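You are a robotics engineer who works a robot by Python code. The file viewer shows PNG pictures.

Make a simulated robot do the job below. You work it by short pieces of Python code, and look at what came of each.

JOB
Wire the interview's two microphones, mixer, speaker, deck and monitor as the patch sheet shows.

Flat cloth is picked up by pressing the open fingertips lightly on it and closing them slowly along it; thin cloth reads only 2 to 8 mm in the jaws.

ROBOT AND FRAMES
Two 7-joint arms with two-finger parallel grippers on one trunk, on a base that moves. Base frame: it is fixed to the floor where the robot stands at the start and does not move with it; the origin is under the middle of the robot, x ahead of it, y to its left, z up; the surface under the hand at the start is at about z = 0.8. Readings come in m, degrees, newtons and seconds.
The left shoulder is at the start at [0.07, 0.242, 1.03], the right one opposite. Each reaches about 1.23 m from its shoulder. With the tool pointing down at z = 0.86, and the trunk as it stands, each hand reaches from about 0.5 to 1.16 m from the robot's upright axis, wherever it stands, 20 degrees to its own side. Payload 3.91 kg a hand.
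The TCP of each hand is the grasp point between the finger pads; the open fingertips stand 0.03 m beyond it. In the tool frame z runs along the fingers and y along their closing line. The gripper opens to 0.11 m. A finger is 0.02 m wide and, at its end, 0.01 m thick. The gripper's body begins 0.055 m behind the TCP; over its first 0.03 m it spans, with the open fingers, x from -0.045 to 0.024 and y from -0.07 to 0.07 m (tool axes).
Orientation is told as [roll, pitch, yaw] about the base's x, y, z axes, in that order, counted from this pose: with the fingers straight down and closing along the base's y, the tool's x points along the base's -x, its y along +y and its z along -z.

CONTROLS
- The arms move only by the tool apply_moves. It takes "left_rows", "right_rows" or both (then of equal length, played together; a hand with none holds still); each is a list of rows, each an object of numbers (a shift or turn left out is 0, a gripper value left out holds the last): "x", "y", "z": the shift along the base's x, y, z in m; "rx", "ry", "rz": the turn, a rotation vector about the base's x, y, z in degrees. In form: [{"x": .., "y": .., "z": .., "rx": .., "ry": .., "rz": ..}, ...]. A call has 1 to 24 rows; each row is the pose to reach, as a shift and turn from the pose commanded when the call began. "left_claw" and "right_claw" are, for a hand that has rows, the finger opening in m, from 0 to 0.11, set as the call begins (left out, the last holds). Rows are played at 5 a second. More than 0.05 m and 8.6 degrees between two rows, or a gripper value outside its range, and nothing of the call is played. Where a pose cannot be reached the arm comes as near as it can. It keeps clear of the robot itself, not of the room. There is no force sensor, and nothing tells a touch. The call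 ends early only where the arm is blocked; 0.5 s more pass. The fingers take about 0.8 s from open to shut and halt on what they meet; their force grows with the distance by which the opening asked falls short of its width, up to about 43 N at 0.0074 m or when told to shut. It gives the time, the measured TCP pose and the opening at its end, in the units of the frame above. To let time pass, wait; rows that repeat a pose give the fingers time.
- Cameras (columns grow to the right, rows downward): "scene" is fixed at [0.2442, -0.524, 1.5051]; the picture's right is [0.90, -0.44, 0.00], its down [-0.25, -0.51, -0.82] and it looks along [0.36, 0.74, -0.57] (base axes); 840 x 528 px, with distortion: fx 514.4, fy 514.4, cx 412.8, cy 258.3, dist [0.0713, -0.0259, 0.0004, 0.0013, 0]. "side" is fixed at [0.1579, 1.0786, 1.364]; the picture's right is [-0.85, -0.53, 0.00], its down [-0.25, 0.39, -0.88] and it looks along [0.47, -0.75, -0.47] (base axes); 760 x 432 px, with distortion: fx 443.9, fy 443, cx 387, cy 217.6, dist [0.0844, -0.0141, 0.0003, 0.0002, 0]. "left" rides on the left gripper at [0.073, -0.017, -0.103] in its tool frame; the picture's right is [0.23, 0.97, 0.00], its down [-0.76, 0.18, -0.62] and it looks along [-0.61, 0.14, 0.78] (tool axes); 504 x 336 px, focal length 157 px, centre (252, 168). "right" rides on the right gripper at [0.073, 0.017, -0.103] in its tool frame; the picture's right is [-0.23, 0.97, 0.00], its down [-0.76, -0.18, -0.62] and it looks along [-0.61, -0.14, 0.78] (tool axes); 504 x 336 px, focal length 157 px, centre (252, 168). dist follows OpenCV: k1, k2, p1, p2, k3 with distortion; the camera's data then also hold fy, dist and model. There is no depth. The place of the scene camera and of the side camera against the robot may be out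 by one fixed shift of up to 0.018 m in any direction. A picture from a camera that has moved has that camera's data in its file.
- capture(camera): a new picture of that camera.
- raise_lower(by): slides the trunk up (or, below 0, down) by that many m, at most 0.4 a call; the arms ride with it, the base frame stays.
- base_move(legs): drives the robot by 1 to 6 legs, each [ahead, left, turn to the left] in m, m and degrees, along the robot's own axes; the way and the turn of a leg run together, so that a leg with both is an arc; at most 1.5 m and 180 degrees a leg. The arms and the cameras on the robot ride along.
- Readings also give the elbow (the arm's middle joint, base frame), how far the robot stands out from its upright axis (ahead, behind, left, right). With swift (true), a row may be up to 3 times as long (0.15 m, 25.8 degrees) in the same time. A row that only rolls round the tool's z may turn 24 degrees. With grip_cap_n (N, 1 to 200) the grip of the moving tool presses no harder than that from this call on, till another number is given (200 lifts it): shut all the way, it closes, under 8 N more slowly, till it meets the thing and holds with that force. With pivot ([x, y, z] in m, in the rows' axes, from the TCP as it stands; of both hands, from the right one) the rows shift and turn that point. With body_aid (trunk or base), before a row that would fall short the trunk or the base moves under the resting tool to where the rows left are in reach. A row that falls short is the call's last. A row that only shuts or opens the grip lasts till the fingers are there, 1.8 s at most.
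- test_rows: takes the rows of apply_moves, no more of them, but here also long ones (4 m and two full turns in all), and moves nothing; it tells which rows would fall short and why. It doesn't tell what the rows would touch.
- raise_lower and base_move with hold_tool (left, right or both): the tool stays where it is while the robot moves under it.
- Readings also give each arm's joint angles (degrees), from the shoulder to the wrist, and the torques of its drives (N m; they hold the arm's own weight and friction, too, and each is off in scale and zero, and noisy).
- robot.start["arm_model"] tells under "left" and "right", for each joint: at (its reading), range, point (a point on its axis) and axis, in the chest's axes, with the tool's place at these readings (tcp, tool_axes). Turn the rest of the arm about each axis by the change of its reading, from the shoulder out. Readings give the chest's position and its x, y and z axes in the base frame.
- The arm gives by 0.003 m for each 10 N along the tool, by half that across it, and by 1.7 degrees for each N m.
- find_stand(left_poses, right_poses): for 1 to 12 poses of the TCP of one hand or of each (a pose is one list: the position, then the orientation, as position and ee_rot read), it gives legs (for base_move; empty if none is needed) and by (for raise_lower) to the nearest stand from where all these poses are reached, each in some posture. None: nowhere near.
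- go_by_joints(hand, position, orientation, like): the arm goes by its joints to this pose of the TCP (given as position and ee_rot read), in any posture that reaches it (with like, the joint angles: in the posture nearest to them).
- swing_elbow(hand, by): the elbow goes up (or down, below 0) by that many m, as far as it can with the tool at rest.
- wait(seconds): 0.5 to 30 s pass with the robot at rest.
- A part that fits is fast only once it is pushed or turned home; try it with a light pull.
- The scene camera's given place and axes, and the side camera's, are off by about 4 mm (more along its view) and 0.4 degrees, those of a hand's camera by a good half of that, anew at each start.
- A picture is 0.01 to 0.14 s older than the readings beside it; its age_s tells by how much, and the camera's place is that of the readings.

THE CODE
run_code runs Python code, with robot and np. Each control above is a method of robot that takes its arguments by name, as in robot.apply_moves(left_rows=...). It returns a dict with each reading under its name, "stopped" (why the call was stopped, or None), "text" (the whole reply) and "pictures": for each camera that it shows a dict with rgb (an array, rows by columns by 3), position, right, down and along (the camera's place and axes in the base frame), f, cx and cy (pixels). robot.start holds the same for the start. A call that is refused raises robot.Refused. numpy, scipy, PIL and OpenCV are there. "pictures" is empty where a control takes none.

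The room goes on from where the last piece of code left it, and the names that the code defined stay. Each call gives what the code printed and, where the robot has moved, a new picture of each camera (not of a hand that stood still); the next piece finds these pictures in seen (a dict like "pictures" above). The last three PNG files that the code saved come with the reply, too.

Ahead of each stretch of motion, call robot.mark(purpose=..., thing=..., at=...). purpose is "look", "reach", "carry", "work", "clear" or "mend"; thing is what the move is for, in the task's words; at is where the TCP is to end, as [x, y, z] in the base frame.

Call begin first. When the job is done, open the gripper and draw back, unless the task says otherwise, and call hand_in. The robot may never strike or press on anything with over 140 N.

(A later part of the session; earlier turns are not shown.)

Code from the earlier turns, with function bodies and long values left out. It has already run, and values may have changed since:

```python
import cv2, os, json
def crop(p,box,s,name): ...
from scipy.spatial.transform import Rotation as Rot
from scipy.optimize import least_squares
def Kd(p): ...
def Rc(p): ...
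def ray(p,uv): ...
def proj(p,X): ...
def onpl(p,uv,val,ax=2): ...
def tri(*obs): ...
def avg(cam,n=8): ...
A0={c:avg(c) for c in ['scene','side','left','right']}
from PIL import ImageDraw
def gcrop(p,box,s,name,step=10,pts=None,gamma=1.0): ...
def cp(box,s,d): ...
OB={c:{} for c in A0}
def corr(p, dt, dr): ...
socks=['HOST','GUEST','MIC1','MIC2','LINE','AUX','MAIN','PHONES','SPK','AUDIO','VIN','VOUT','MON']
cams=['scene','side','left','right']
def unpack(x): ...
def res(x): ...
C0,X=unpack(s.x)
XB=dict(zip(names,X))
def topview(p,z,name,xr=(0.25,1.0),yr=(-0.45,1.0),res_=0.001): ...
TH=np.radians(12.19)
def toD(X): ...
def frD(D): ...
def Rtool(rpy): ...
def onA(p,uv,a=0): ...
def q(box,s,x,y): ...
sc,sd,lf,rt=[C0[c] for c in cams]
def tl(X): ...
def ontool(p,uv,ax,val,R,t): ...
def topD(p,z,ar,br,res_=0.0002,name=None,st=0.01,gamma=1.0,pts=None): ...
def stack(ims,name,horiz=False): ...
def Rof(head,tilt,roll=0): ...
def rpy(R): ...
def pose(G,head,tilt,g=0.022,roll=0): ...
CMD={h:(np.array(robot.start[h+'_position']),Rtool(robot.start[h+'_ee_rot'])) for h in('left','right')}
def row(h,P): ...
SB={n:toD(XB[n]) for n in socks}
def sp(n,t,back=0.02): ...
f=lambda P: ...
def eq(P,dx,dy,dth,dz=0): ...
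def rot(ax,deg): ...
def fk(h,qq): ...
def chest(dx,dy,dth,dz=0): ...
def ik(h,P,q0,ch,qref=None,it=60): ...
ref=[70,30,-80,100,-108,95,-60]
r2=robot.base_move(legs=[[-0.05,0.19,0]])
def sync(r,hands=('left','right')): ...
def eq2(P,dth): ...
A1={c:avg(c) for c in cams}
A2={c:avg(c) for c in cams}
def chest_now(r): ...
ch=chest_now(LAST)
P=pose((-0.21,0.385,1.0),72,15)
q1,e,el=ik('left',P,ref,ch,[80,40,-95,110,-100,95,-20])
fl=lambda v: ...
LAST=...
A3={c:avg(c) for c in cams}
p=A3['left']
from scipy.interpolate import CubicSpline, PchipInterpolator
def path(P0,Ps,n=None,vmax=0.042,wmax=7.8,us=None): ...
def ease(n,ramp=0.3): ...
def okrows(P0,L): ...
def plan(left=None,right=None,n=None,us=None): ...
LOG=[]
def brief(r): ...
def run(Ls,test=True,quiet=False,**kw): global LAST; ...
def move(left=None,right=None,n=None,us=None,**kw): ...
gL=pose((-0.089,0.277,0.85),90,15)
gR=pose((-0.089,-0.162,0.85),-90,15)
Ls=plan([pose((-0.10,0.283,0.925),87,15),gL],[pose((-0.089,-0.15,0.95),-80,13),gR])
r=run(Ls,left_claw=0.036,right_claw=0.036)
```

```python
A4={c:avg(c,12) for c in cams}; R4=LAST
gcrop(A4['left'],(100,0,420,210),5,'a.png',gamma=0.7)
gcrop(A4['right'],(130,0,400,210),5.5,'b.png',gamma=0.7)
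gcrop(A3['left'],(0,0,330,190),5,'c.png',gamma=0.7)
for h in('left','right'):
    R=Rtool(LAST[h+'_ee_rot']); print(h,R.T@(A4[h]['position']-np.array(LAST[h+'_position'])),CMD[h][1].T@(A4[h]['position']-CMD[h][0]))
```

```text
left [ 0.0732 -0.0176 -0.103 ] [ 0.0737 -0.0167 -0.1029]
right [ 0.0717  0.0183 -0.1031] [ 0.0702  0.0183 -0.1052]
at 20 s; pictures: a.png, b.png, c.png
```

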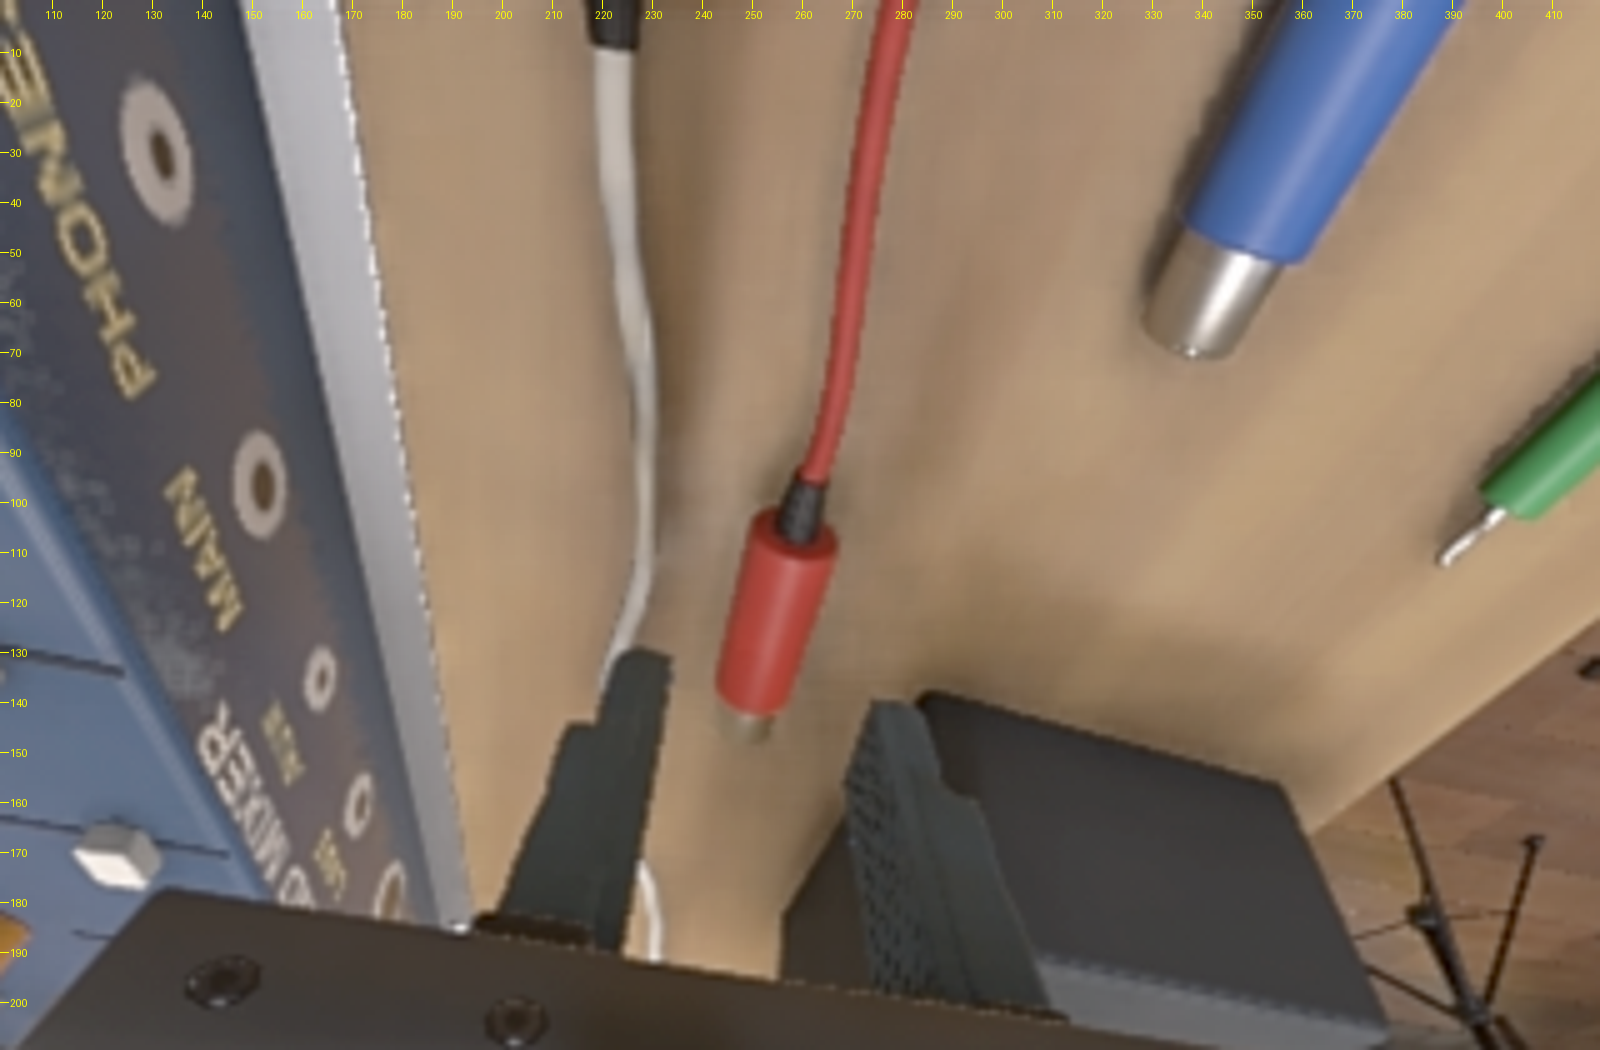

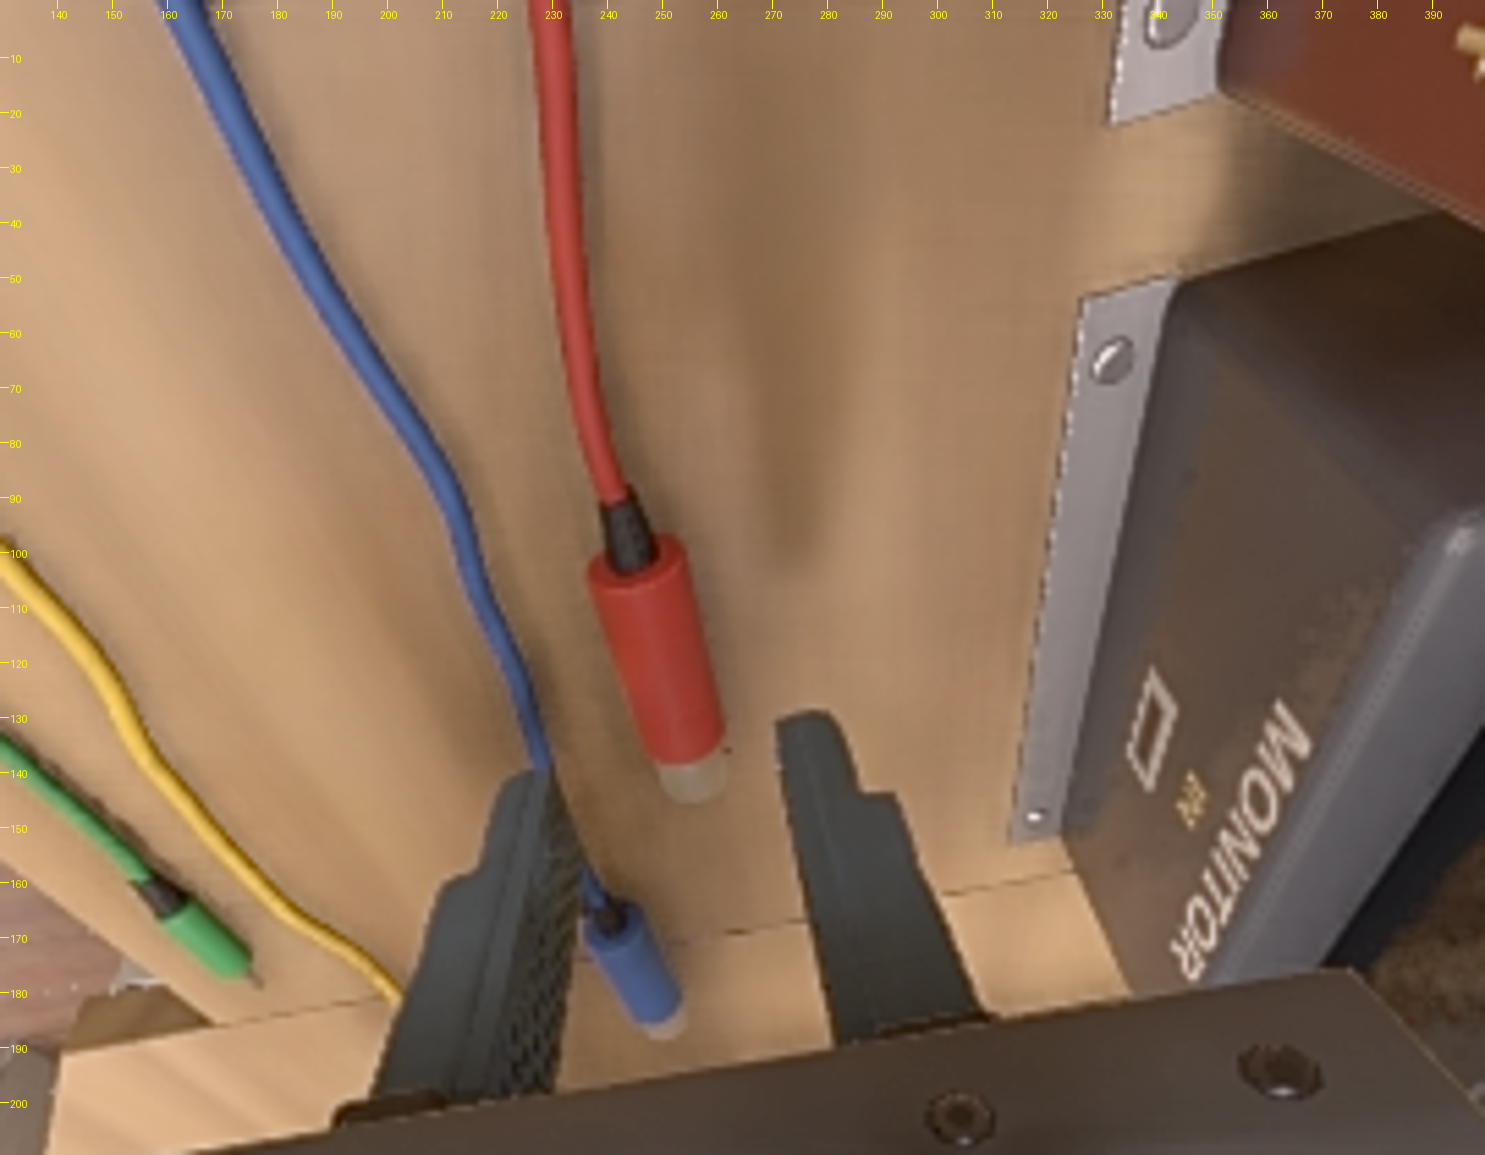

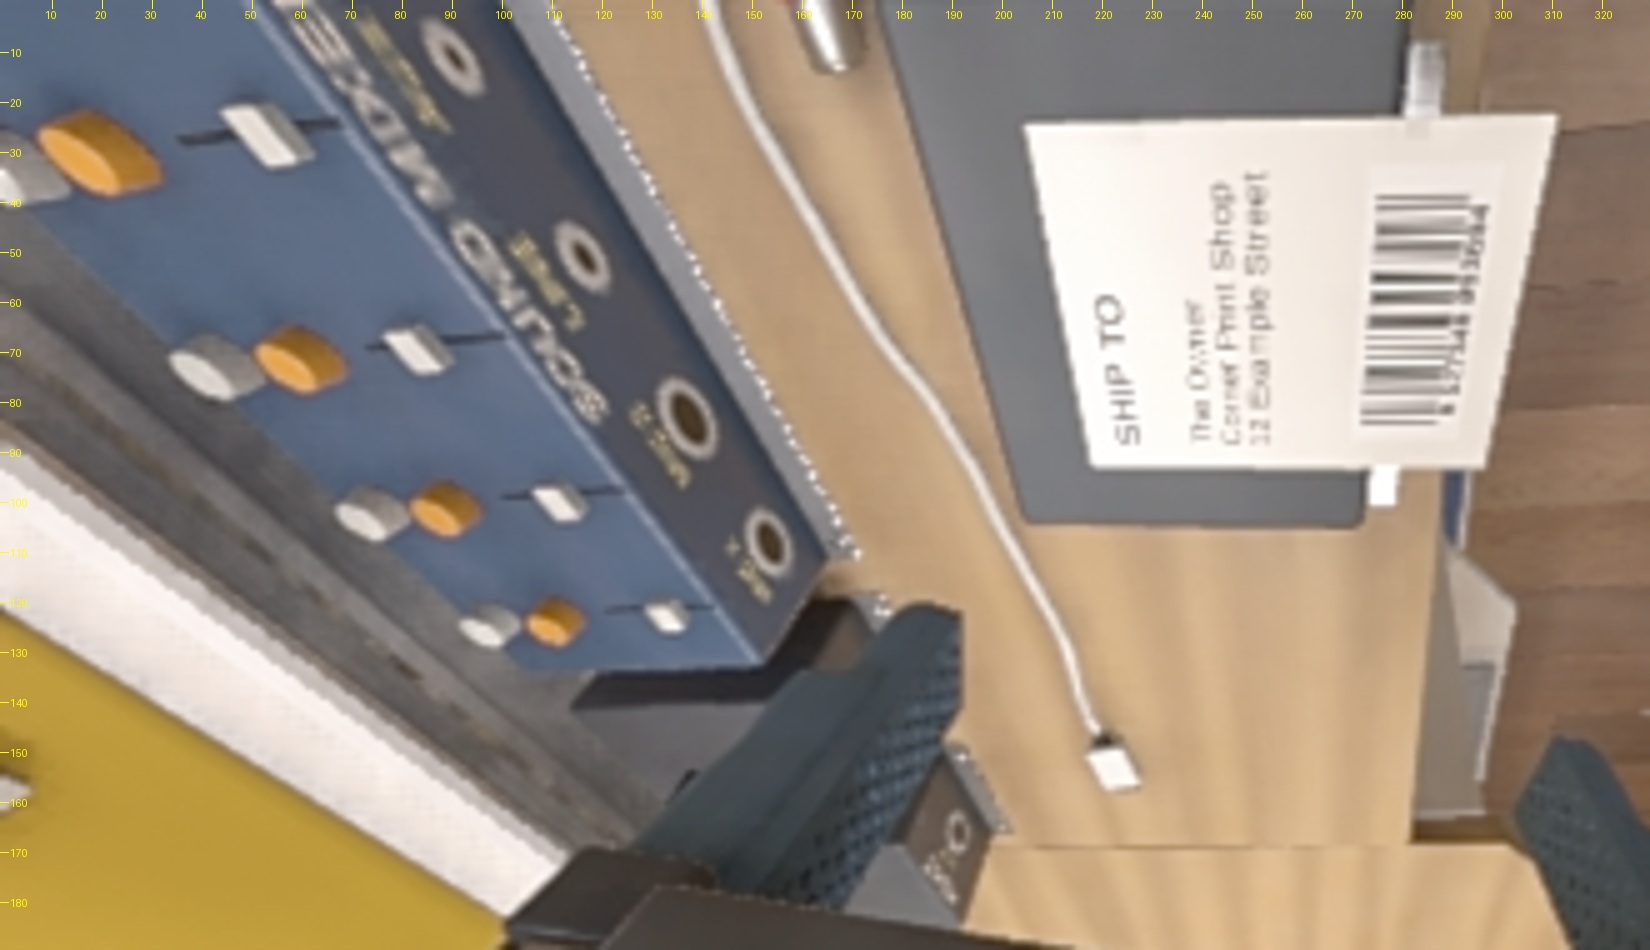

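```python
from scipy.special import erf
def sd_poly(poly,U):
    """signed distance (neg inside) to convex polygon, U (...,2)"""
    hull=cv2.convexHull(poly.astype(np.float32),returnPoints=False).ravel(); Q=poly[hull]
    E=np.roll(Q,-1,0)-Q; L=np.linalg.norm(E,axis=1); k=L>1e-9; Q,E,L=Q[k],E[k],L[k]
    N=np.stack([E[:,1],-E[:,0]],1)/L[:,None]
    if np.mean(np.sum(N*(Q-Q.mean(0)),1))<0: N=-N
    return (U@N.T-np.sum(N*Q,1)).max(-1)
def cover(poly,U,sig): return 0.5*(1-erf(sd_poly(poly,U)/(sig*1.4142)))
ANG=np.linspace(0,2*np.pi,40,endpoint=False)
def circD(a,b,z,r): return frD(np.stack([np.full(40,a),b+r*np.cos(ANG),z+r*np.sin(ANG)],1))
def rectD(a,b,z,w,h): return frD(np.array([[a,b-w,z-h],[a,b+w,z-h],[a,b+w,z+h],[a,b-w,z+h]]))
RING={'xlr':(0.0115,0.0078),'jack':(0.0072,0.0036),'mini':(0.006,0.0022)}
KIND=dict(HOST='xlr',GUEST='xlr',MIC1='xlr',MIC2='xlr',LINE='jack',MAIN='jack',AUDIO='jack',AUX='mini',PHONES='mini',SPK='mini',VIN='hdmi',VOUT='hdmi',MON='hdmi')
HD=[0.0115,0.0065,0.0078,0.003]
def sockpolys(p,n,b,z,dims=None,a=0):
    k=KIND[n]
    if k=='hdmi':
        d=HD if dims is None else dims
        return [proj(p,rectD(a,b,z,d[0],d[1])),proj(p,rectD(a,b,z,d[2],d[3]))]
    d=RING[k] if dims is None else dims
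    return [proj(p,circD(a,b,z,d[0])),proj(p,circD(a,b,z,d[1]))]
def fitsock(p,n,b=None,z=None,free=False,mask=None,margin=0.0022,search=True):
    b=SB[n][1] if b is None else b; z=SB[n][2] if z is None else z
    d0=np.array(HD if KIND[n]=='hdmi' else RING[KIND[n]])
    H,W=p['rgb'].shape[:2]
    def setup(b,z):
        big=sockpolys(p,n,b,z,d0+margin)[0]; lo=np.floor(big.min(0)-2).astype(int); hi=np.ceil(big.max(0)+2).astype(int)
        U=np.stack(np.meshgrid(np.arange(max(lo[0],0),min(hi[0],W-1)+1),np.arange(max(lo[1],0),min(hi[1],H-1)+1)),-1).reshape(-1,2)
        k=sd_poly(big,U.astype(float))<0.8
        if mask is not None: k&=mask[U[:,1],U[:,0]]
        U=U[k]; return U.astype(float),p['rgb'][U[:,1],U[:,0]].astype(float)
    def rs(x,U,I):
        po=sockpolys(p,n,x[0]/1e3,x[1]/1e3,x[3:]/1e3 if free else None); o=cover(po[0],U,x[2]); i=cover(po[1],U,x[2])
        B=np.stack([1-o,o-i,i],1); c=np.linalg.lstsq(B,I,rcond=None)[0]; return (B@c-I).ravel()
    x=np.r_[b*1e3,z*1e3,0.7,d0*1e3 if free else []]
    for it in range(3):
        U,I=setup(x[0]/1e3,x[1]/1e3)
        if len(U)<12: return None
        s=least_squares(rs,x,args=(U,I),diff_step=None,x_scale=1.0,bounds=(np.r_[x[:2]-4,0.3,np.zeros(len(x)-3)],np.r_[x[:2]+4,1.6,np.full(len(x)-3,30)]),jac='3-point',max_nfev=30); x=s.x
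    return dict(b=x[0]/1e3,z=x[1]/1e3,sig=x[2],dims=x[3:],rms=np.sqrt(np.mean(s.fun**2)),con=I.std(0).mean(),uv=proj(p,frD([0,x[0]/1e3,x[1]/1e3])))
for nm,p,ns in(('A4l',A4['left'],['PHONES','MAIN','AUX','LINE']),('A3l',A3['left'],['AUX','LINE','MIC2','MIC1','HOST']),('A4r',A4['right'],['MON']),('sd',sd,['HOST','GUEST','MIC1','MIC2']),('sc',sc,['VIN','VOUT','MON','AUDIO'])):
    for n in ns:
        f=fitsock(p,n,free=True); print(nm,n,'db %.1f dz %.1f'%((f['b']-SB[n][1])*1e3,(f['z']-SB[n][2])*1e3),f['dims'].round(2),round(f['sig'],2),round(f['rms'],1),round(f['con'],1),f['uv'])
```

```text
A4l PHONES db 1.2 dz 0.7 [6.59 2.38] 0.67 8.4 33.1 [131.5705  30.6708]
A4l MAIN db 0.4 dz 0.9 [8.1  3.82] 0.59 7.1 29.2 [151.9217  96.87  ]
A4l AUX db -0.1 dz 1.1 [6.52 2.4 ] 0.58 6.2 29.0 [163.7567 135.4077]
A4l LINE db -1.3 dz 1.4 [8.01 3.74] 0.59 9.9 27.1 [171.4693 160.6457]
A3l AUX db -0.3 dz 2.4 [6.66 2.36] 0.55 7.8 33.8 [90.3364 11.2633]
A3l LINE db -0.8 dz 2.4 [8.21 3.65] 0.55 8.7 34.8 [116.3357  51.1116]
A3l MIC2 db -0.7 dz 2.4 [12.16  7.86] 0.56 8.8 35.6 [137.3196  83.3337]
A3l MIC1 db -1.0 dz 2.5 [12.21  7.6 ] 0.54 11.3 34.8 [153.5237 108.2413]
A3l HOST db -3.1 dz 2.7 [11.68  7.23] 0.51 10.3 23.0 [191.1576 166.0667]
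A4r MON db -1.2 dz -0.1 [11.16  6.16  7.82  3.  ] 0.38 8.8 31.7 [338.5222 132.7535]
sd HOST db -0.4 dz -0.6 [11.98  8.31] 0.36 7.6 36.9 [216.5838 365.7414]
sd GUEST db 0.0 dz -0.4 [12.08  8.26] 0.34 7.4 34.7 [256.0293 323.4339]
sd MIC1 db -0.5 dz -0.4 [11.94  8.23] 0.33 9.6 32.8 [283.8514 293.5643]
sd MIC2 db -0.6 dz -0.4 [12.03  8.3 ] 0.4 7.5 29.4 [296.9692 279.482 ]
sc VIN db -0.1 dz -0.3 [11.05  6.33  6.94  2.66] 0.56 5.9 21.1 [502.6962 284.9509]
sc VOUT db -0.3 dz 0.1 [11.29  6.29  6.9   2.67] 0.55 6.9 22.0 [522.7556 298.1209]
sc MON db 0.5 dz -0.4 [11.04  6.13  7.32  2.63] 0.61 5.9 22.8 [569.7761 328.8891]
sc AUDIO db -0.2 dz 0.1 [8.12 3.46] 0.58 6.0 25.7 [484.0212 272.7064]
at 20 s; pictures: none, as the robot has not moved
```

```python
RING.update(xlr=(0.0121,0.0079),jack=(0.0081,0.0037),mini=(0.00655,0.00235)); HD=[0.0112,0.0062,0.0075,0.0028]
VIEWS=[]
def addview(cam,p,obs,sg=None): VIEWS.append(dict(cam=cam,p=p,obs={k:np.array(v,float) for k,v in obs.items()},sg=sg or {}))
for c in cams:
    o=dict(OB[c]); sg={k:(0.6 if k[0] in 'kf' or k[:2]=='dk' else 0.4) for k in o}
    for n in socks:
        if n in o and (c=='scene' or (c=='side' and n in socks[:6]) or (c=='left' and n in socks[:4])):
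            f=fitsock(C0[c],n)
            if f and np.linalg.norm(f['uv']-o[n])<0.6: o[n]=f['uv']; sg[n]=0.12
            else: print('skip',c,n)
    addview(c,A0[c],o,sg)
def autoview(cam,p,ns,extra={},pc=None):
    o={};sg={}
    for n in ns:
        f=fitsock(pc or p,n); o[n]=f['uv']; sg[n]=0.12
    for k,v in extra.items(): o[k]=v; sg[k]=0.4
    addview(cam,p,o,sg)
autoview('left',A3['left'],['AUX','LINE','MIC2','MIC1','HOST'],cp((0,0),5,dict(prA=(1024,124),prB=(1091,466),prC=(1558,115),wL=(1114,766))))
autoview('left',A4['left'],['PHONES','MAIN','AUX','LINE'])
autoview('right',A4['right'],['MON'],cp((130,0),5.5,dict(s_mL=(1111,360),s_mR=(1036,817),s_dR=(1170,17),gRb=(160,893),bRb=(609,915),rRb=(627,535))))
VIEWS[3]['obs'].update(cp((130,0),4.2,dict(s_mL=(652,427),s_mR=(488,501),s_dR=(716,397),s_dL=(999,264),s_sR=(1079,226),s_sL=(1231,156),s_xR=(1327,112))))
VIEWS[2]['obs'].update(cp((0,0),4.5,dict(s_mR=(163,591),s_mL=(320,592),s_dR=(375,593),s_dL=(587,596),s_sR=(640,597))))
VIEWS[1]['obs'].update(cp((330,140),9,dict(s_mR=(644,346),s_dL=(319,716),s_sR=(265,774),s_sL=(174,879),s_xR=(121,948))))
MOUNT={c:np.zeros(6) for c in cams}; SHIFT=np.zeros(3)
def cal(cam,p,m=None,sh=None):
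    m=MOUNT[cam] if m is None else m; sh=SHIFT if sh is None else sh
    Rw=Rc(p).T
    return corr(p,Rw@m[:3]+(sh if cam in('scene','side') else 0),Rw@m[3:])
def BA(vp=0.0003,vr=0.05,verbose=True):
    global SHIFT
    nm=sorted({k for v in VIEWS for k in v['obs']}); nv=len(VIEWS)
    for n in nm:
        if n not in XB: XB[n]=tri(*[(cal(v['cam'],v['p']),v['obs'][n]) for v in VIEWS if n in v['obs']])[0]
    si=[nm.index(n) for n in socks]
    def un(x): return x[:3],x[3:27].reshape(4,6),x[27:27+6*nv].reshape(nv,6),x[27+6*nv:].reshape(-1,3)
    def camv(v,sh,M,d): return corr(cal(v['cam'],v['p'],M[cams.index(v['cam'])],sh),d[:3],d[3:])
    def rs(x):
        sh,M,D,X=un(x); r=[sh/0.01,(M[:2,:3]/0.003).ravel(),(M[2:,:3]/0.0015).ravel(),(M[:,3:]/np.radians(0.25)).ravel()]
        for v,d in zip(VIEWS,D):
            k=1 if v['cam'] in('left','right') else 0.01
            r+=[d[:3]/(vp*k),d[3:]/np.radians(vr*k)]
            ks=list(v['obs']); r.append(((proj(camv(v,sh,M,d),X[[nm.index(n) for n in ks]])-np.array([v['obs'][n] for n in ks]))/np.array([v['sg'].get(n,0.4) for n in ks])[:,None]).ravel())
        Sx=X[si]; r.append((Sx[:,2]-Sx[:,2].mean())/0.00005); pf=np.polyfit(Sx[:,1],Sx[:,0],1); r.append((Sx[:,0]-np.polyval(pf,Sx[:,1]))/0.00005)
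        return np.concatenate(r)
    x0=np.r_[SHIFT,np.array([MOUNT[c] for c in cams]).ravel(),np.zeros(6*nv),np.array([XB[n] for n in nm]).ravel()]
    s=least_squares(rs,x0,x_scale=0.001,max_nfev=15); s=least_squares(rs,s.x,x_scale=0.001,loss='soft_l1',f_scale=2,max_nfev=15)
    sh,M,D,X=un(s.x); SHIFT=sh
    for c,m in zip(cams,M): MOUNT[c]=m
    XB.update(zip(nm,X)); SB.update({n:toD(XB[n]) for n in socks})
    cov=np.linalg.inv(s.jac.T@s.jac); sdv=un(np.sqrt(np.diag(cov)))
    if verbose:
        print('shift',sh,'cost',s.cost)
        for i,c in enumerate(cams): print(c,(M[i,:3]*1e3).round(2),np.degrees(M[i,3:]).round(2),'+-',(sdv[1][i,:3]*1e3).round(2))
        for v,d in zip(VIEWS,D):
            e=np.array([proj(camv(v,sh,M,d),XB[n])-v['obs'][n] for n in v['obs']]); print(v['cam'],(d[:3]*1e3).round(2),np.degrees(d[3:]).round(2),'rms',e.std().round(2),'worst',list(v['obs'])[np.abs(e).max(1).argmax()],np.abs(e).max().round(2))
        for n in nm:
            if n in socks or n[:2]=='s_' or n[-1]=='b': print(n,toD(XB[n]),(sdv[3][nm.index(n)]*1e3).round(1))
BA()
```

```text
shift [-0.0085 -0.0095 -0.0057] cost 40.22779308856266
scene [ 0.74  3.14 -1.47] [-0.15 -0.15  0.06] +- [2.48 2.83 2.48]
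side [-0.98 -0.03 -2.17] [-0.06 -0.09  0.15] +- [2.49 2.49 2.57]
left [-0.44 -0.87 -1.68] [-0.2   0.17  0.11] +- [0.61 0.97 0.84]
right [-1.43 -0.18 -2.08] [-0.17  0.08  0.29] +- [0.87 1.11 1.  ]
scene [-0. -0. -0.] [-0.  0.  0.] rms 0.14 worst rRb 0.6
side [-0.  0.  0.] [ 0. -0.  0.] rms 0.2 worst rRb 0.79
left [ 0.07 -0.08  0.07] [-0.02 -0.03 -0.06] rms 0.21 worst VOUT 0.76
right [0.09 0.07 0.06] [ 0.02 -0.02 -0.01] rms 0.21 worst s_mR 0.67
left [-0.09  0.07 -0.03] [0.01 0.01 0.04] rms 0.15 worst wL 0.48
left [ 0.08 -0.16 -0.05] [-0.03 -0.01  0.02] rms 0.04 worst LINE 0.08
right [-0.14  0.11 -0.04] [0.01 0.01 0.  ] rms 0.18 worst bRb 0.49
AUDIO [0.0004 0.0367 0.8328] [0.5 0.6 1.3]
AUX [0.0008 0.3014 0.8328] [0.5 0.4 1.3]
GUEST [0.0011 0.5282 0.8328] [0.6 0.5 1.3]
HOST [0.0012 0.6286 0.8328] [0.7 0.6 1.3]
LINE [0.0009 0.3445 0.8328] [0.5 0.4 1.3]
MAIN [0.0007 0.2583 0.8328] [0.4 0.4 1.3]
MIC1 [0.001  0.4398 0.8328] [0.5 0.5 1.3]
MIC2 [0.0009 0.3917 0.8328] [0.5 0.4 1.3]
MON [ 0.0001 -0.189   0.8328] [0.7 0.7 1.3]
PHONES [0.0007 0.2152 0.8328] [0.4 0.4 1.3]
SPK [0.0006 0.1269 0.8328] [0.5 0.6 1.3]
VIN [ 0.0004 -0.0185  0.8328] [0.5 0.6 1.3]
VOUT [ 0.0003 -0.0735  0.8328] [0.6 0.7 1.3]
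bRb [-0.1224 -0.2386  0.8114] [0.8 0.9 1.4]
gLb [-0.217   0.187   0.8089] [0.8 0.8 1.5]
gRb [-0.2305 -0.2011  0.8076] [0.8 0.8 1.4]
rRb [-0.0889 -0.1364  0.8121] [0.7 0.7 1.4]
s_dL [-0.0061  0.0568  0.8032] [0.8 0.8 1.6]
s_dR [-0.0058 -0.0935  0.8029] [0.9 0.6 1.8]
s_mL [-0.0059 -0.1333  0.8023] [0.9 0.8 1.9]
s_mR [-0.0066 -0.2428  0.8031] [1.2 1.5 1.8]
s_sL [-0.0055  0.1589  0.8035] [0.8 0.9 1.6]
s_sR [-0.0057  0.0943  0.8028] [0.8 0.8 1.5]
s_xR [-0.0058  0.1963  0.8035] [0.8 1.  1.6]
yLb [-0.2017  0.077   0.8102] [0.8 0.9 1.5]
yRb [-0.1972 -0.3108  0.8098] [0.9 1.  1.6]
at 20 s; pictures: none, as the robot has not moved
```

```python
# nominal camera place in the tool frame
CN={'left':np.array([0.073,-0.017,-0.103]),'right':np.array([0.073,0.017,-0.103])}
RN={}
for h in('left','right'):
    M=np.mean([Rc(A[h])@Rtool(rr[h+'_ee_rot']) for A,rr in((A0,robot.start),(A1,r2),(A3,LOG and r if False else R4),(A4,R4)) if A is not A3],0)
    sg=-1 if h=='left' else 1
    al=np.array([-0.6068,-sg*0.1417,0.7822]); al/=np.linalg.norm(al); ri=np.cross(al,[0,0,1.]); ri/=np.linalg.norm(ri); ri*=np.sign(ri[1]); dn=np.cross(al,ri)
    RN[h]=np.array([ri,dn,al]); print(h,RN[h]-M)
def toolpose(h,p):
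    """tool pose from the picture's (uncorrected) camera data"""
    u,s_,vt=np.linalg.svd(Rc(p).T@RN[h]); R=u@vt
    return np.array(p['position'])-R@CN[h],R
def overlay(p,box,s,polys,name=None,gamma=0.7,cols=None,step=10):
    im=gcrop(p,box,s,None,gamma=gamma,step=step); d=ImageDraw.Draw(im)
    for i,pl_ in enumerate(polys):
        Q=[((u+.5-box[0])*s,(v+.5-box[1])*s) for u,v in pl_]; d.line(Q+Q[:1],fill=(cols[i] if cols else (0,255,255)),width=1)
    if name: im.save(name)
    return im
def fingerpolys(h,p,w,off=np.zeros(3)):
    t,R=toolpose(h,p); pc=cal(h,p); out=[]
    for sg in(-1,1):
        y0=sg*w/2;y1=sg*(w/2+0.01)
        for Q in([[0.01,y0,-0.04],[0.01,y0,0.03],[-0.01,y0,0.03],[-0.01,y0,-0.04]],[[0.01,y0,0.005],[0.01,y0,0.03],[0.01,y1,0.03],[0.01,y1,0.005]]):
            out.append(proj(pc,t+(np.array(Q)+off)@R.T))
    return out
ims=[]
for h in('left','right'):
    bx_=[(150,110,210,170),(290,130,350,190)] if h=='left' else [(150,130,210,190),(295,110,355,170)]
    rowi=[overlay(A2[h],b,7,fingerpolys(h,A2[h],0.110),gamma=0.5) for b in bx_]+[overlay(A4[h],(205,120,305,180),7,fingerpolys(h,A4[h],0.0362),gamma=0.5)]
    ims.append(stack(rowi,None,True))
stack(ims,'a.png')
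for h in('left','right'):
    t,R=toolpose(h,A4[h]); print(h,toD(t),toD(CMD[h][0]),np.degrees(Rot.from_matrix(R@CMD[h][1].T).as_rotvec()))
```

```text
left [[-0.0002  0.0001 -0.0007]
 [-0.0002 -0.0006  0.0001]
 [ 0.0002  0.0004  0.0001]]
right [[-0.0013 -0.0003 -0.0005]
 [-0.0001 -0.0013  0.0005]
 [ 0.0006 -0.0004  0.0004]]
left [-0.0887  0.271   0.8712] [-0.089   0.2713  0.8713] [ 0.1482 -0.0528 -0.3338]
right [-0.0878 -0.1583  0.8741] [-0.089  -0.1563  0.8713] [ 0.0245  0.0568 -0.0173]
at 20 s; pictures: a.png
```

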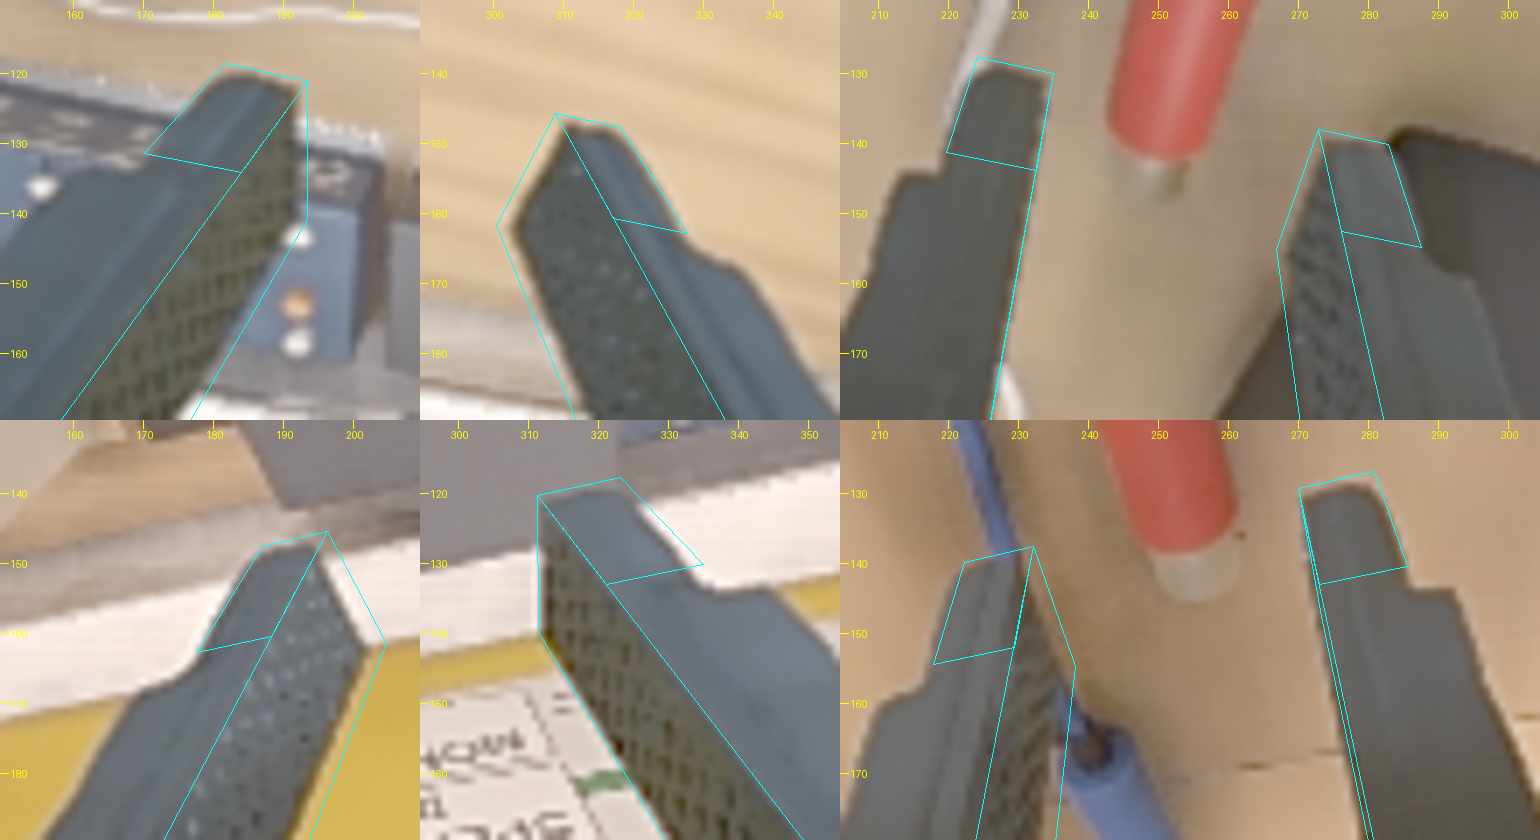

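```python
from scipy.ndimage import map_coordinates, gaussian_filter1d
def edgept(rgb,c,nrm,rng=3.2):
    s=np.arange(-rng-1.5,rng+1.5,0.1); P=c[None]+s[:,None]*nrm[None]
    I=np.stack([map_coordinates(rgb[...,k].astype(float),[P[:,1],P[:,0]],order=3,mode='nearest') for k in range(3)],1)
    g=np.linalg.norm(gaussian_filter1d(I,4,axis=0,order=1),axis=1); g[abs(s)>rng]=0; i=g.argmax()
    return P[i],g[i]*10
def segs(w,e=0,tz=0.03,hx=0.01):
    out={}
    for sg in(-1,1):
        y=sg*(w/2+e)
        out['far%d'%sg]=([-hx,y,0.008],[-hx,y,0.026]); out['tip%d'%sg]=([-0.007,y,tz],[0.007,y,tz]); out['near%d'%sg]=([hx,y+sg*0.003,tz],[hx,y+sg*0.007,tz])
    out['rail']=([0.024,-0.045,-0.055],[0.024,0.045,-0.055])
    return out
FE={'left':[],'right':[]}
def addfinger(h,p,w,use):
    t,R=toolpose(h,p); pc=cal(h,p); sub=p['rgb'][100:230,100:400]
    for k in use:
        a,b=[np.array(v) for v in segs(w,0.0008)[k]]; ua,ub=proj(pc,t+np.array([a,b])@R.T); d=(ub-ua)/np.linalg.norm(ub-ua); nrm=np.array([-d[1],d[0]])
        for s_ in np.linspace(0,1,6):
            P,g=edgept(sub,ua+(ub-ua)*s_-100,nrm)
            if g>12: FE[h].append((k,w,P+100))
for A in(A0,A1,A2):
    for h in('left','right'): addfinger(h,A[h],0.110,['far-1','far1','tip-1','tip1','near-1','near1','rail'])
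addfinger('left',A4['left'],0.0360,['far-1','tip1','near-1','near1','rail']); addfinger('right',A4['right'],0.0364,['far1','tip-1','near-1','near1','rail'])
def camT(h,m):
    return corr(dict(position=CN[h],right=RN[h][0],down=RN[h][1],along=RN[h][2],f=157.4,cx=252.,cy=168.),RN[h].T@m[:3],RN[h].T@m[3:])
def fres(h,m,e,ch_,rl):
    pc=camT(h,m); out=[]; cache={}
    for k,w,P in FE[h]:
        if (k,w) not in cache:
            Q=np.array(segs(w,e)[k]); 
            if k[:4]=='near': Q[:,0]-=ch_; Q[:,2]-=ch_
            if k=='rail': Q[:,0]+=rl
            ua,ub=proj(pc,Q); d=(ub-ua)/np.linalg.norm(ub-ua); cache[k,w]=(ua,np.array([-d[1],d[0]]))
        ua,nrm=cache[k,w]; out.append((P-ua)@nrm)
    return np.array(out)
def rs(x):
    r=[]
    for i,h in enumerate(('left','right')):
        m=x[6*i:6*i+6]; r+=[fres(h,m,*x[12:])/0.4,m[:3]/0.002,(m[3:]-MOUNT[h][3:])/np.radians(0.08)]
    return np.concatenate(r+[x[12:]/0.001])
s=least_squares(rs,np.r_[MOUNT['left'],MOUNT['right'],0,0,0],x_scale=0.001,loss='soft_l1')
print(s.x[12:]*1e3); cov=np.linalg.inv(s.jac.T@s.jac); print(np.sqrt(np.diag(cov))*1e3)
for i,h in enumerate(('left','right')):
    m=s.x[6*i:6*i+6]; print(h,m[:3]*1e3,np.degrees(m[3:]),'tool axes',RN[h].T@m[:3]*1e3,'BA',RN[h].T@MOUNT[h][:3]*1e3)
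    rr=fres(h,m,*s.x[12:]); ks=np.array([k+str(w) for k,w,P in FE[h]])
    print({k:(round(rr[ks==k].mean(),2),round(rr[ks==k].std(),2)) for k in sorted(set(ks))})
FX=s.x[12:].copy()
```

```text
[0.3106 0.5201 0.1592]
[0.2406 0.2381 0.436  1.5032 1.4194 1.1039 0.2365 0.2101 0.4288 1.291  1.3835 0.9019 0.1379 0.0828 0.2674]
left [-0.9134 -1.1924  1.3639] [-0.1521  0.1967 -0.0327] tool axes [-0.1271 -0.9083  1.8097] BA [ 1.5815 -0.8247 -0.7679]
{np.str_('far-10.036'): (np.float64(0.23), np.float64(0.13)), np.str_('far-10.11'): (np.float64(0.6), np.float64(1.28)), np.str_('far10.11'): (np.float64(0.06), np.float64(0.13)), np.str_('near-10.036'): (np.float64(-0.19), np.float64(0.14)), np.str_('near-10.11'): (np.float64(0.26), np.float64(0.77)), np.str_('near10.036'): (np.float64(-0.01), np.float64(0.16)), np.str_('near10.11'): (np.float64(0.04), np.float64(0.2)), np.str_('rail0.036'): (np.float64(-0.62), np.float64(2.06)), np.str_('rail0.11'): (np.float64(-0.97), np.float64(2.32)), np.str_('tip-10.11'): (np.float64(0.05), np.float64(0.88)), np.str_('tip10.036'): (np.float64(0.24), np.float64(0.1)), np.str_('tip10.11'): (np.float64(-0.11), np.float64(0.13))}
right [-0.289  -1.2258  1.0507] [-0.1788  0.0958  0.3751] tool axes [ 0.3618 -0.2123  1.5856] BA [ 1.7248 -1.0705 -1.5162]
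{np.str_('far-10.11'): (np.float64(0.37), np.float64(1.07)), np.str_('far10.0364'): (np.float64(-0.24), np.float64(0.14)), np.str_('far10.11'): (np.float64(0.07), np.float64(0.1)), np.str_('near-10.0364'): (np.float64(0.19), np.float64(0.27)), np.str_('near-10.11'): (np.float64(0.09), np.float64(0.17)), np.str_('near10.0364'): (np.float64(0.07), np.float64(0.2)), np.str_('near10.11'): (np.float64(-0.1), np.float64(0.84)), np.str_('rail0.0364'): (np.float64(-1.39), np.float64(1.61)), np.str_('rail0.11'): (np.float64(-0.69), np.float64(2.02)), np.str_('tip-10.0364'): (np.float64(-0.19), np.float64(0.11)), np.str_('tip-10.11'): (np.float64(0.02), np.float64(0.15)), np.str_('tip10.11'): (np.float64(-0.18), np.float64(0.58))}
at 20 s; pictures: none, as the robot has not moved
```

```python
def fpolys_world(t,R,w):
    out=[]
    for sg in(-1,1):
        y0=sg*w/2;y1=sg*(w/2+0.01)
        for y in(y0,y1): out.append(t+np.array([[0.01,y,0.008],[0.01,y,0.03],[-0.01,y,0.03],[-0.01,y,0.008]])@R.T)
    for y in (-0.054,0.054): out.append(t+np.array([[0.024,y,-0.055],[0.024,y,-0.075],[-0.024,y,-0.075],[-0.024,y,-0.055]])@R.T)
    return out
ims=[]
for A,c,h,w in((A0,'side','left',0.11),(A0,'scene','right',0.11),(A2,'side','left',0.11),(A3,'scene','left',0.11),(A4,'scene','left',0.036),(A4,'scene','right',0.036)):
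    t,R=toolpose(h,A[h]); pc=cal(c,A[c]); u=proj(pc,t+R[:,2]*0.0).round().astype(int)
    ims.append(overlay(A[c],(u[0]-45,u[1]-40,u[0]+45,u[1]+40),6.5,[proj(pc,Q) for Q in fpolys_world(t,R,w)],gamma=0.55))
stack([stack(ims[:3],None,True),stack(ims[3:],None,True)],'a.png')
```

```text
at 20 s; pictures: a.png
```

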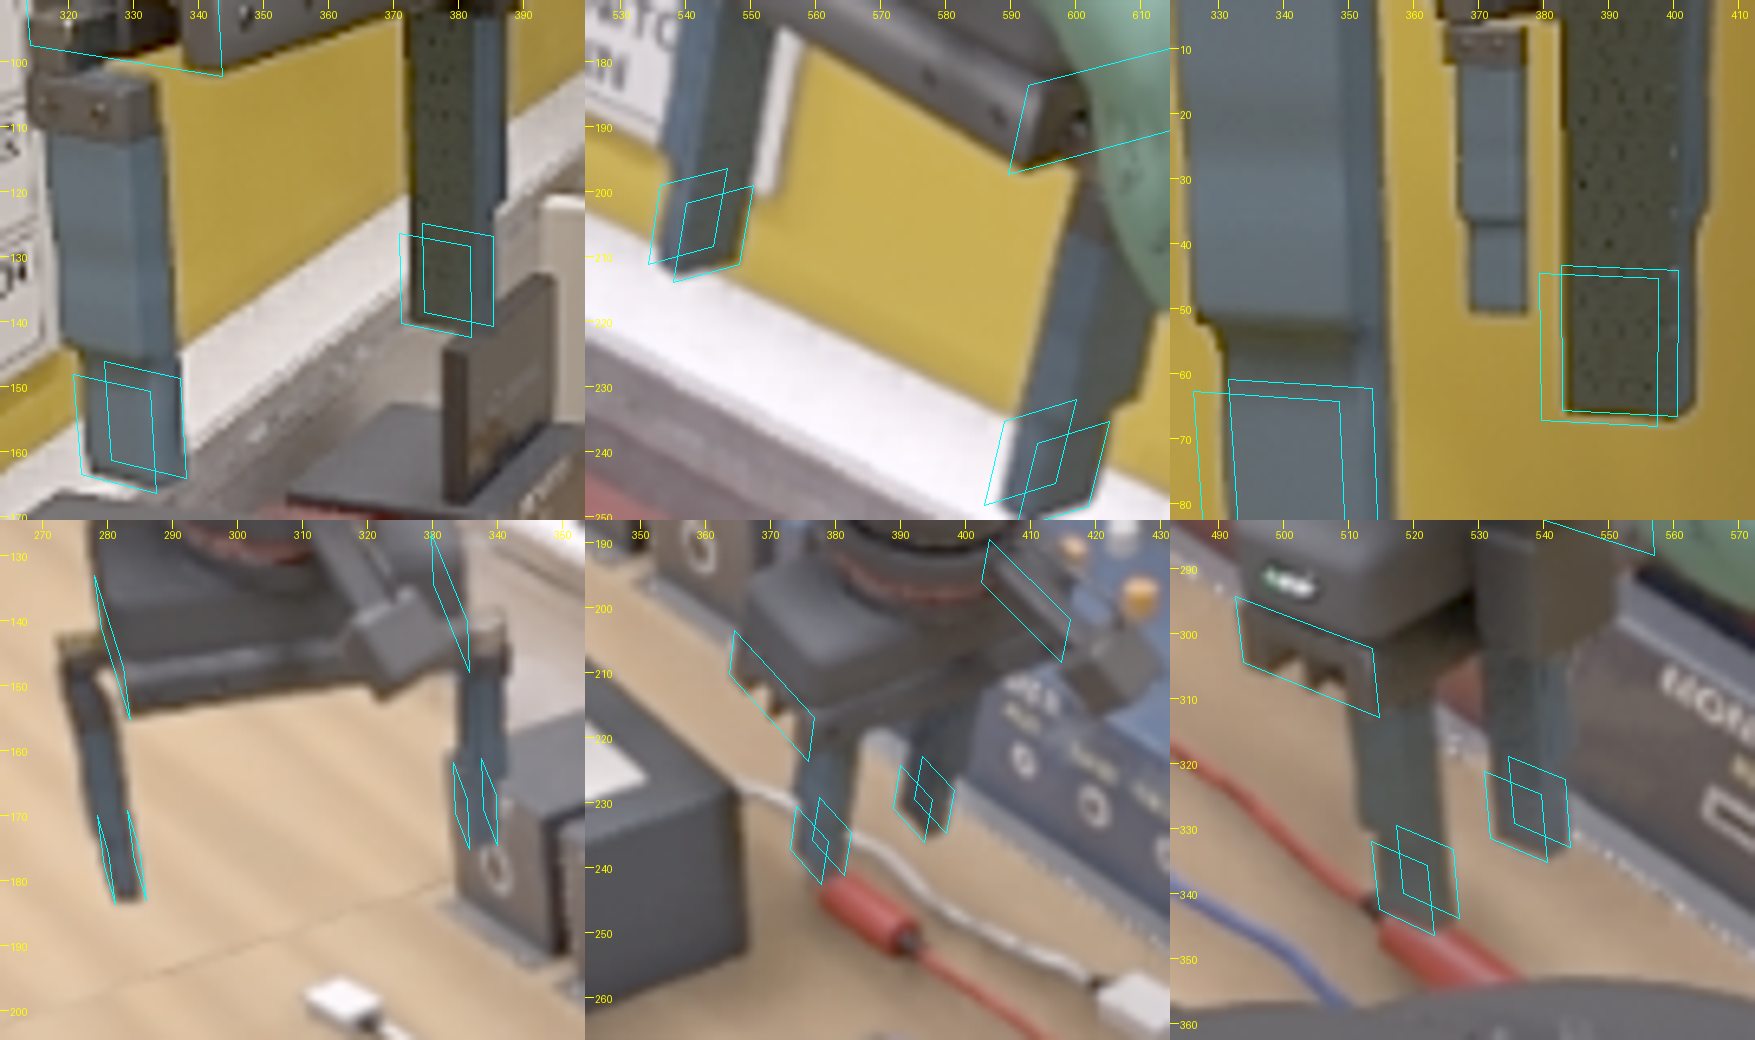

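```python
# plug frame: origin = centre of the body's front face, x along the nose, z up
DIM={'xlr':dict(r=0.009,L=0.042,rn=0.0073,Ln=0.014),'jack':dict(r=0.0065,L=0.038,rn=0.0032,Ln=0.026),'mini':dict(r=0.0055,L=0.028,rn=0.00175,Ln=0.013),
     'hdmi':dict(w=0.011,r=0.0055,L=0.032,wn=0.007,rn=0.0023,Ln=0.009)}
A24=np.linspace(0,2*np.pi,28,endpoint=False)
def circ(x,r): return np.stack([np.full(28,x),r*np.cos(A24),r*np.sin(A24)],1)
def rect(x,w,h): return np.array([[x,w,h],[x,-w,h],[x,-w,-h],[x,w,-h]])
def parts(kind,d=None):
    d=d or DIM[kind]; c=0.0005
    if kind=='hdmi':
        return [np.vstack([rect(0,d['w'],d['r']),rect(-d['L'],d['w'],d['r'])]),np.vstack([rect(0,d['wn'],d['rn']),rect(d['Ln'],d['wn'],d['rn'])]),np.vstack([circ(-d['L'],0.0042),circ(-d['L']-0.011,0.0032),circ(-d['L']-0.02,0.003)])]
    cn=d.get('cn',0.0007)
    return [np.vstack([circ(0,d['r']-c),circ(-c,d['r']),circ(-d['L']+c,d['r']),circ(-d['L'],d['r']-c)]),np.vstack([circ(0,d['rn']),circ(d['Ln']-cn,d['rn']),circ(d['Ln'],d['rn']-cn)]),np.vstack([circ(-d['L'],0.0042),circ(-d['L']-0.011,0.0032),circ(-d['L']-0.02,0.003)])]
def plugT(x):
    """x = a,b,z,heading,pitch(up),roll in desk terms -> world"""
    R=rot([0,0,1],x[3]+np.degrees(TH))@rot([0,1,0],-x[4])@rot([1,0,0],x[5] if len(x)>5 else 0); return frD(x[:3]),R
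def plugx(T):
    R=rot([0,0,1],-np.degrees(TH))@T[1]; y,p_,r_=Rot.from_matrix(R).as_euler('ZYX',degrees=True); return np.r_[toD(T[0]),y,-p_,r_]
def hullp(P): return P[cv2.convexHull(P.astype(np.float32),returnPoints=False).ravel()]
def ppolys(pc,T,kind,d=None): return [hullp(proj(pc,T[0]+Q@T[1].T)) for Q in parts(kind,d)]
def handocc(h,p,w):
    t,R=toolpose(h,p); pc=cal(h,p); out=[]
    for sg in(-1,1):
        out.append(hullp(proj(pc,t+np.array([[x,sg*y,z] for x in(-0.0105,0.0105) for y in(w/2,w/2+0.0105) for z in(-0.05,0.0305)])@R.T)))
        out.append(hullp(proj(pc,t+np.array([[x,sg*y,z] for x in(-0.0105,0.0105) for y in(w/2,w/2+0.016) for z in(-0.05,0.003)])@R.T)))
    out.append(hullp(proj(pc,t+np.array([[0.024,y,z] for y in(-0.055,0.055) for z in(-0.055,-0.1)])@R.T)))
    return out
def findedges(pc,polys,occ=(),rng=2.0,use=(0,1),gmin=7,step=1.2):
    out=[]; H,W=pc['rgb'].shape[:2]
    allp=np.vstack(polys); lo=np.maximum(np.floor(allp.min(0)-10),0).astype(int); hi=np.minimum(allp.max(0)+10,[W,H]).astype(int)
    sub=pc['rgb'][lo[1]:hi[1],lo[0]:hi[0]].astype(float)
    if sub.size==0: return out
    Z=5; big=cv2.resize(sub,None,fx=Z,fy=Z,interpolation=cv2.INTER_CUBIC)
    s=np.arange(-rng-1.2,rng+1.2,0.1)
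    for i in use:
        Q=polys[i]; Qc=np.vstack([Q,Q[:1]]); cl=np.r_[0,np.cumsum(np.linalg.norm(np.diff(Qc,axis=0),axis=1))]
        at=lambda l:np.array([np.interp(l%cl[-1],cl,Qc[:,0]),np.interp(l%cl[-1],cl,Qc[:,1])])
        for l in np.arange(0,cl[-1],step):
            c=at(l); d=at(l+0.5)-at(l-0.5); d/=np.linalg.norm(d); nrm=np.array([-d[1],d[0]])
            if not(3<c[0]<W-4 and 3<c[1]<H-4): continue
            if any(sd_poly(o,c[None])[0]<1.5 for o in occ): continue
            if any(sd_poly(polys[j],c[None])[0]<(1.0 if not(i==0 and j==1) else -99) for j in range(len(polys)) if j!=i): continue
            if i==0 and sd_poly(polys[1],c[None])[0]<1.0 and (pc['position']-pc.get('_T',pc['position']))@pc.get('_ax',np.zeros(3))>0: continue
            P=c[None]+s[:,None]*nrm[None]; B=(P-lo+0.5)*Z-0.5
            I=np.stack([map_coordinates(big[...,k],[B[:,1],B[:,0]],order=1,mode='nearest') for k in range(3)],1)
            G=gaussian_filter1d(I,3.5,axis=0,order=1); 
            if i==0: G=G-0.6*G.mean(1,keepdims=True)
            g=np.linalg.norm(G,axis=1)*10; g[abs(s)>rng]=0; k=g.argmax()
            if g[k]>gmin and abs(s[k])<rng-0.15: out.append((i,P[k]))
    return out
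def fitplug(views,x0,kind,free=(0,1,3),dims=(),prior=None,iters=(2.5,1.5,1.2),use=(0,1),Tf=plugT):
    """views: list of (calibrated picture, occluders)"""
    x=np.array(x0,float); d=dict(DIM[kind]); sc_=np.array([1e-3]*3+[1.]*3)[list(free)]
    def un(v):
        xx=x.copy(); xx[list(free)]=v[:len(free)]*sc_; dd=dict(d); dd.update({k:v[len(free)+i]*1e-3 for i,k in enumerate(dims)}); return xx,dd
    for rng in iters:
        T=Tf(x); E=[findedges(dict(pc,_T=T[0],_ax=T[1][:,0]),ppolys(pc,T,kind,d),occ,rng,use) for pc,occ in views]
        E=[[np.array([P for j,P in e if j==i]).reshape(-1,2) for i in(0,1)] for e in E]
        def rs(v):
            xx,dd=un(v); r=[]
            for (pc,occ),e in zip(views,E):
                po=ppolys(pc,Tf(xx),kind,dd); r+=[sd_poly(po[i],e[i])/0.5 for i in(0,1) if len(e[i])]
            if prior is not None: r.append(((xx-np.array(x0))/np.array(prior))[list(free)])
            return np.concatenate(r)
        v0=np.r_[x[list(free)]/sc_,[d[k]*1e3 for k in dims]]
        def jac(v):
            return np.stack([(rs(v+dv)-rs(v-dv))/0.1 for dv in np.eye(len(v))*0.05],1)
        s=least_squares(rs,v0,jac=jac,loss='soft_l1',f_scale=0.6,max_nfev=12); x,d=un(s.x)
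    return dict(x=x,d=d,E=E,rms=np.sqrt(np.mean(s.fun**2))*0.5,sd=np.sqrt(np.diag(np.linalg.pinv(s.jac.T@s.jac))))
def showfit(pc,T,kind,d=None,half=30,s=8,E=None,extra=(),gamma=0.75):
    po=ppolys(pc,T,kind,d)[:2]; c=np.vstack(po+list(extra)); c=((c.min(0)+c.max(0))/2).round().astype(int); box=(c[0]-half,c[1]-half,c[0]+half,c[1]+half)
    im=overlay(pc,box,s,po+list(extra),gamma=gamma,cols=[(0,255,255)]*2+[(0,255,0)]*len(extra))
    if E is not None:
        dr=ImageDraw.Draw(im)
        for u,v in np.vstack(E): x,y=(u+.5-box[0])*s,(v+.5-box[1])*s; dr.ellipse([x-1,y-1,x+1,y+1],fill=(255,255,0))
    return im
def V(c,A,w=None): return (cal(c,A[c]),handocc(c,A[c],w) if w else ())
PX={'rL':[-0.089,0.298,0.8095,90,0,0],'rR':[-0.089,-0.184,0.8095,-90,0,0],'bL':[-0.139,0.194,0.8095,92,0,0],'bR':[-0.121,-0.287,0.8095,-88,0,0]}
VW={'rL':[V('left',A4,0.036),V('left',A0,0.11),V('scene',A0),V('left',A3,0.11)],'rR':[V('right',A4,0.036),V('right',A0,0.11),V('scene',A0)],'bL':[V('left',A4,0.036),V('left',A0,0.11),V('scene',A0)],'bR':[V('right',A4,0.036),V('right',A0,0.11),V('scene',A0)]}
rows_=[]
for k in PX:
    f=fitplug(VW[k],PX[k],'xlr',free=(0,1,2,3),dims=('r','L','rn','Ln')); print(k,f['x'],{a:round(b*1e3,2) for a,b in f['d'].items()},round(f['rms'],2),f['sd'].round(2)); PX[k]=f['x']
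    rows_.append(stack([showfit(v[0],plugT(f['x']),'xlr',f['d'],half=(32 if i==0 else 18),s=(6 if i==0 else 10.6),E=f['E'][i]) for i,v in enumerate(VW[k][:3])],None,True))
stack(rows_,'a.png')
```

```text
rL [-0.089   0.3007  0.8103 90.1112  0.      0.    ] {'r': np.float64(9.16), 'L': np.float64(42.18), 'rn': np.float64(7.44), 'Ln': np.float64(13.03)} 0.23 [0.11 0.4  0.3  0.25 0.08 0.43 0.18 0.42]
rR [ -0.0888  -0.1846   0.8107 -90.1171   0.       0.    ] {'r': np.float64(9.17), 'L': np.float64(41.99), 'rn': np.float64(7.39), 'Ln': np.float64(14.02)} 0.23 [0.1  0.27 0.23 0.23 0.07 0.35 0.18 0.42]
bL [-0.1395  0.1954  0.8114 90.8914  0.      0.    ] {'r': np.float64(8.57), 'L': np.float64(41.87), 'rn': np.float64(7.49), 'Ln': np.float64(11.46)} 0.37 [0.14 0.44 0.25 0.31 0.06 1.43 0.11 0.48]
bR [ -0.1208  -0.2867   0.8116 -88.5087   0.       0.    ] {'r': np.float64(8.83), 'L': np.float64(41.19), 'rn': np.float64(4.32), 'Ln': np.float64(12.93)} 0.33 [0.24 0.49 0.26 0.61 0.12 0.86 0.49 0.71]
at 20 s; pictures: a.png
```

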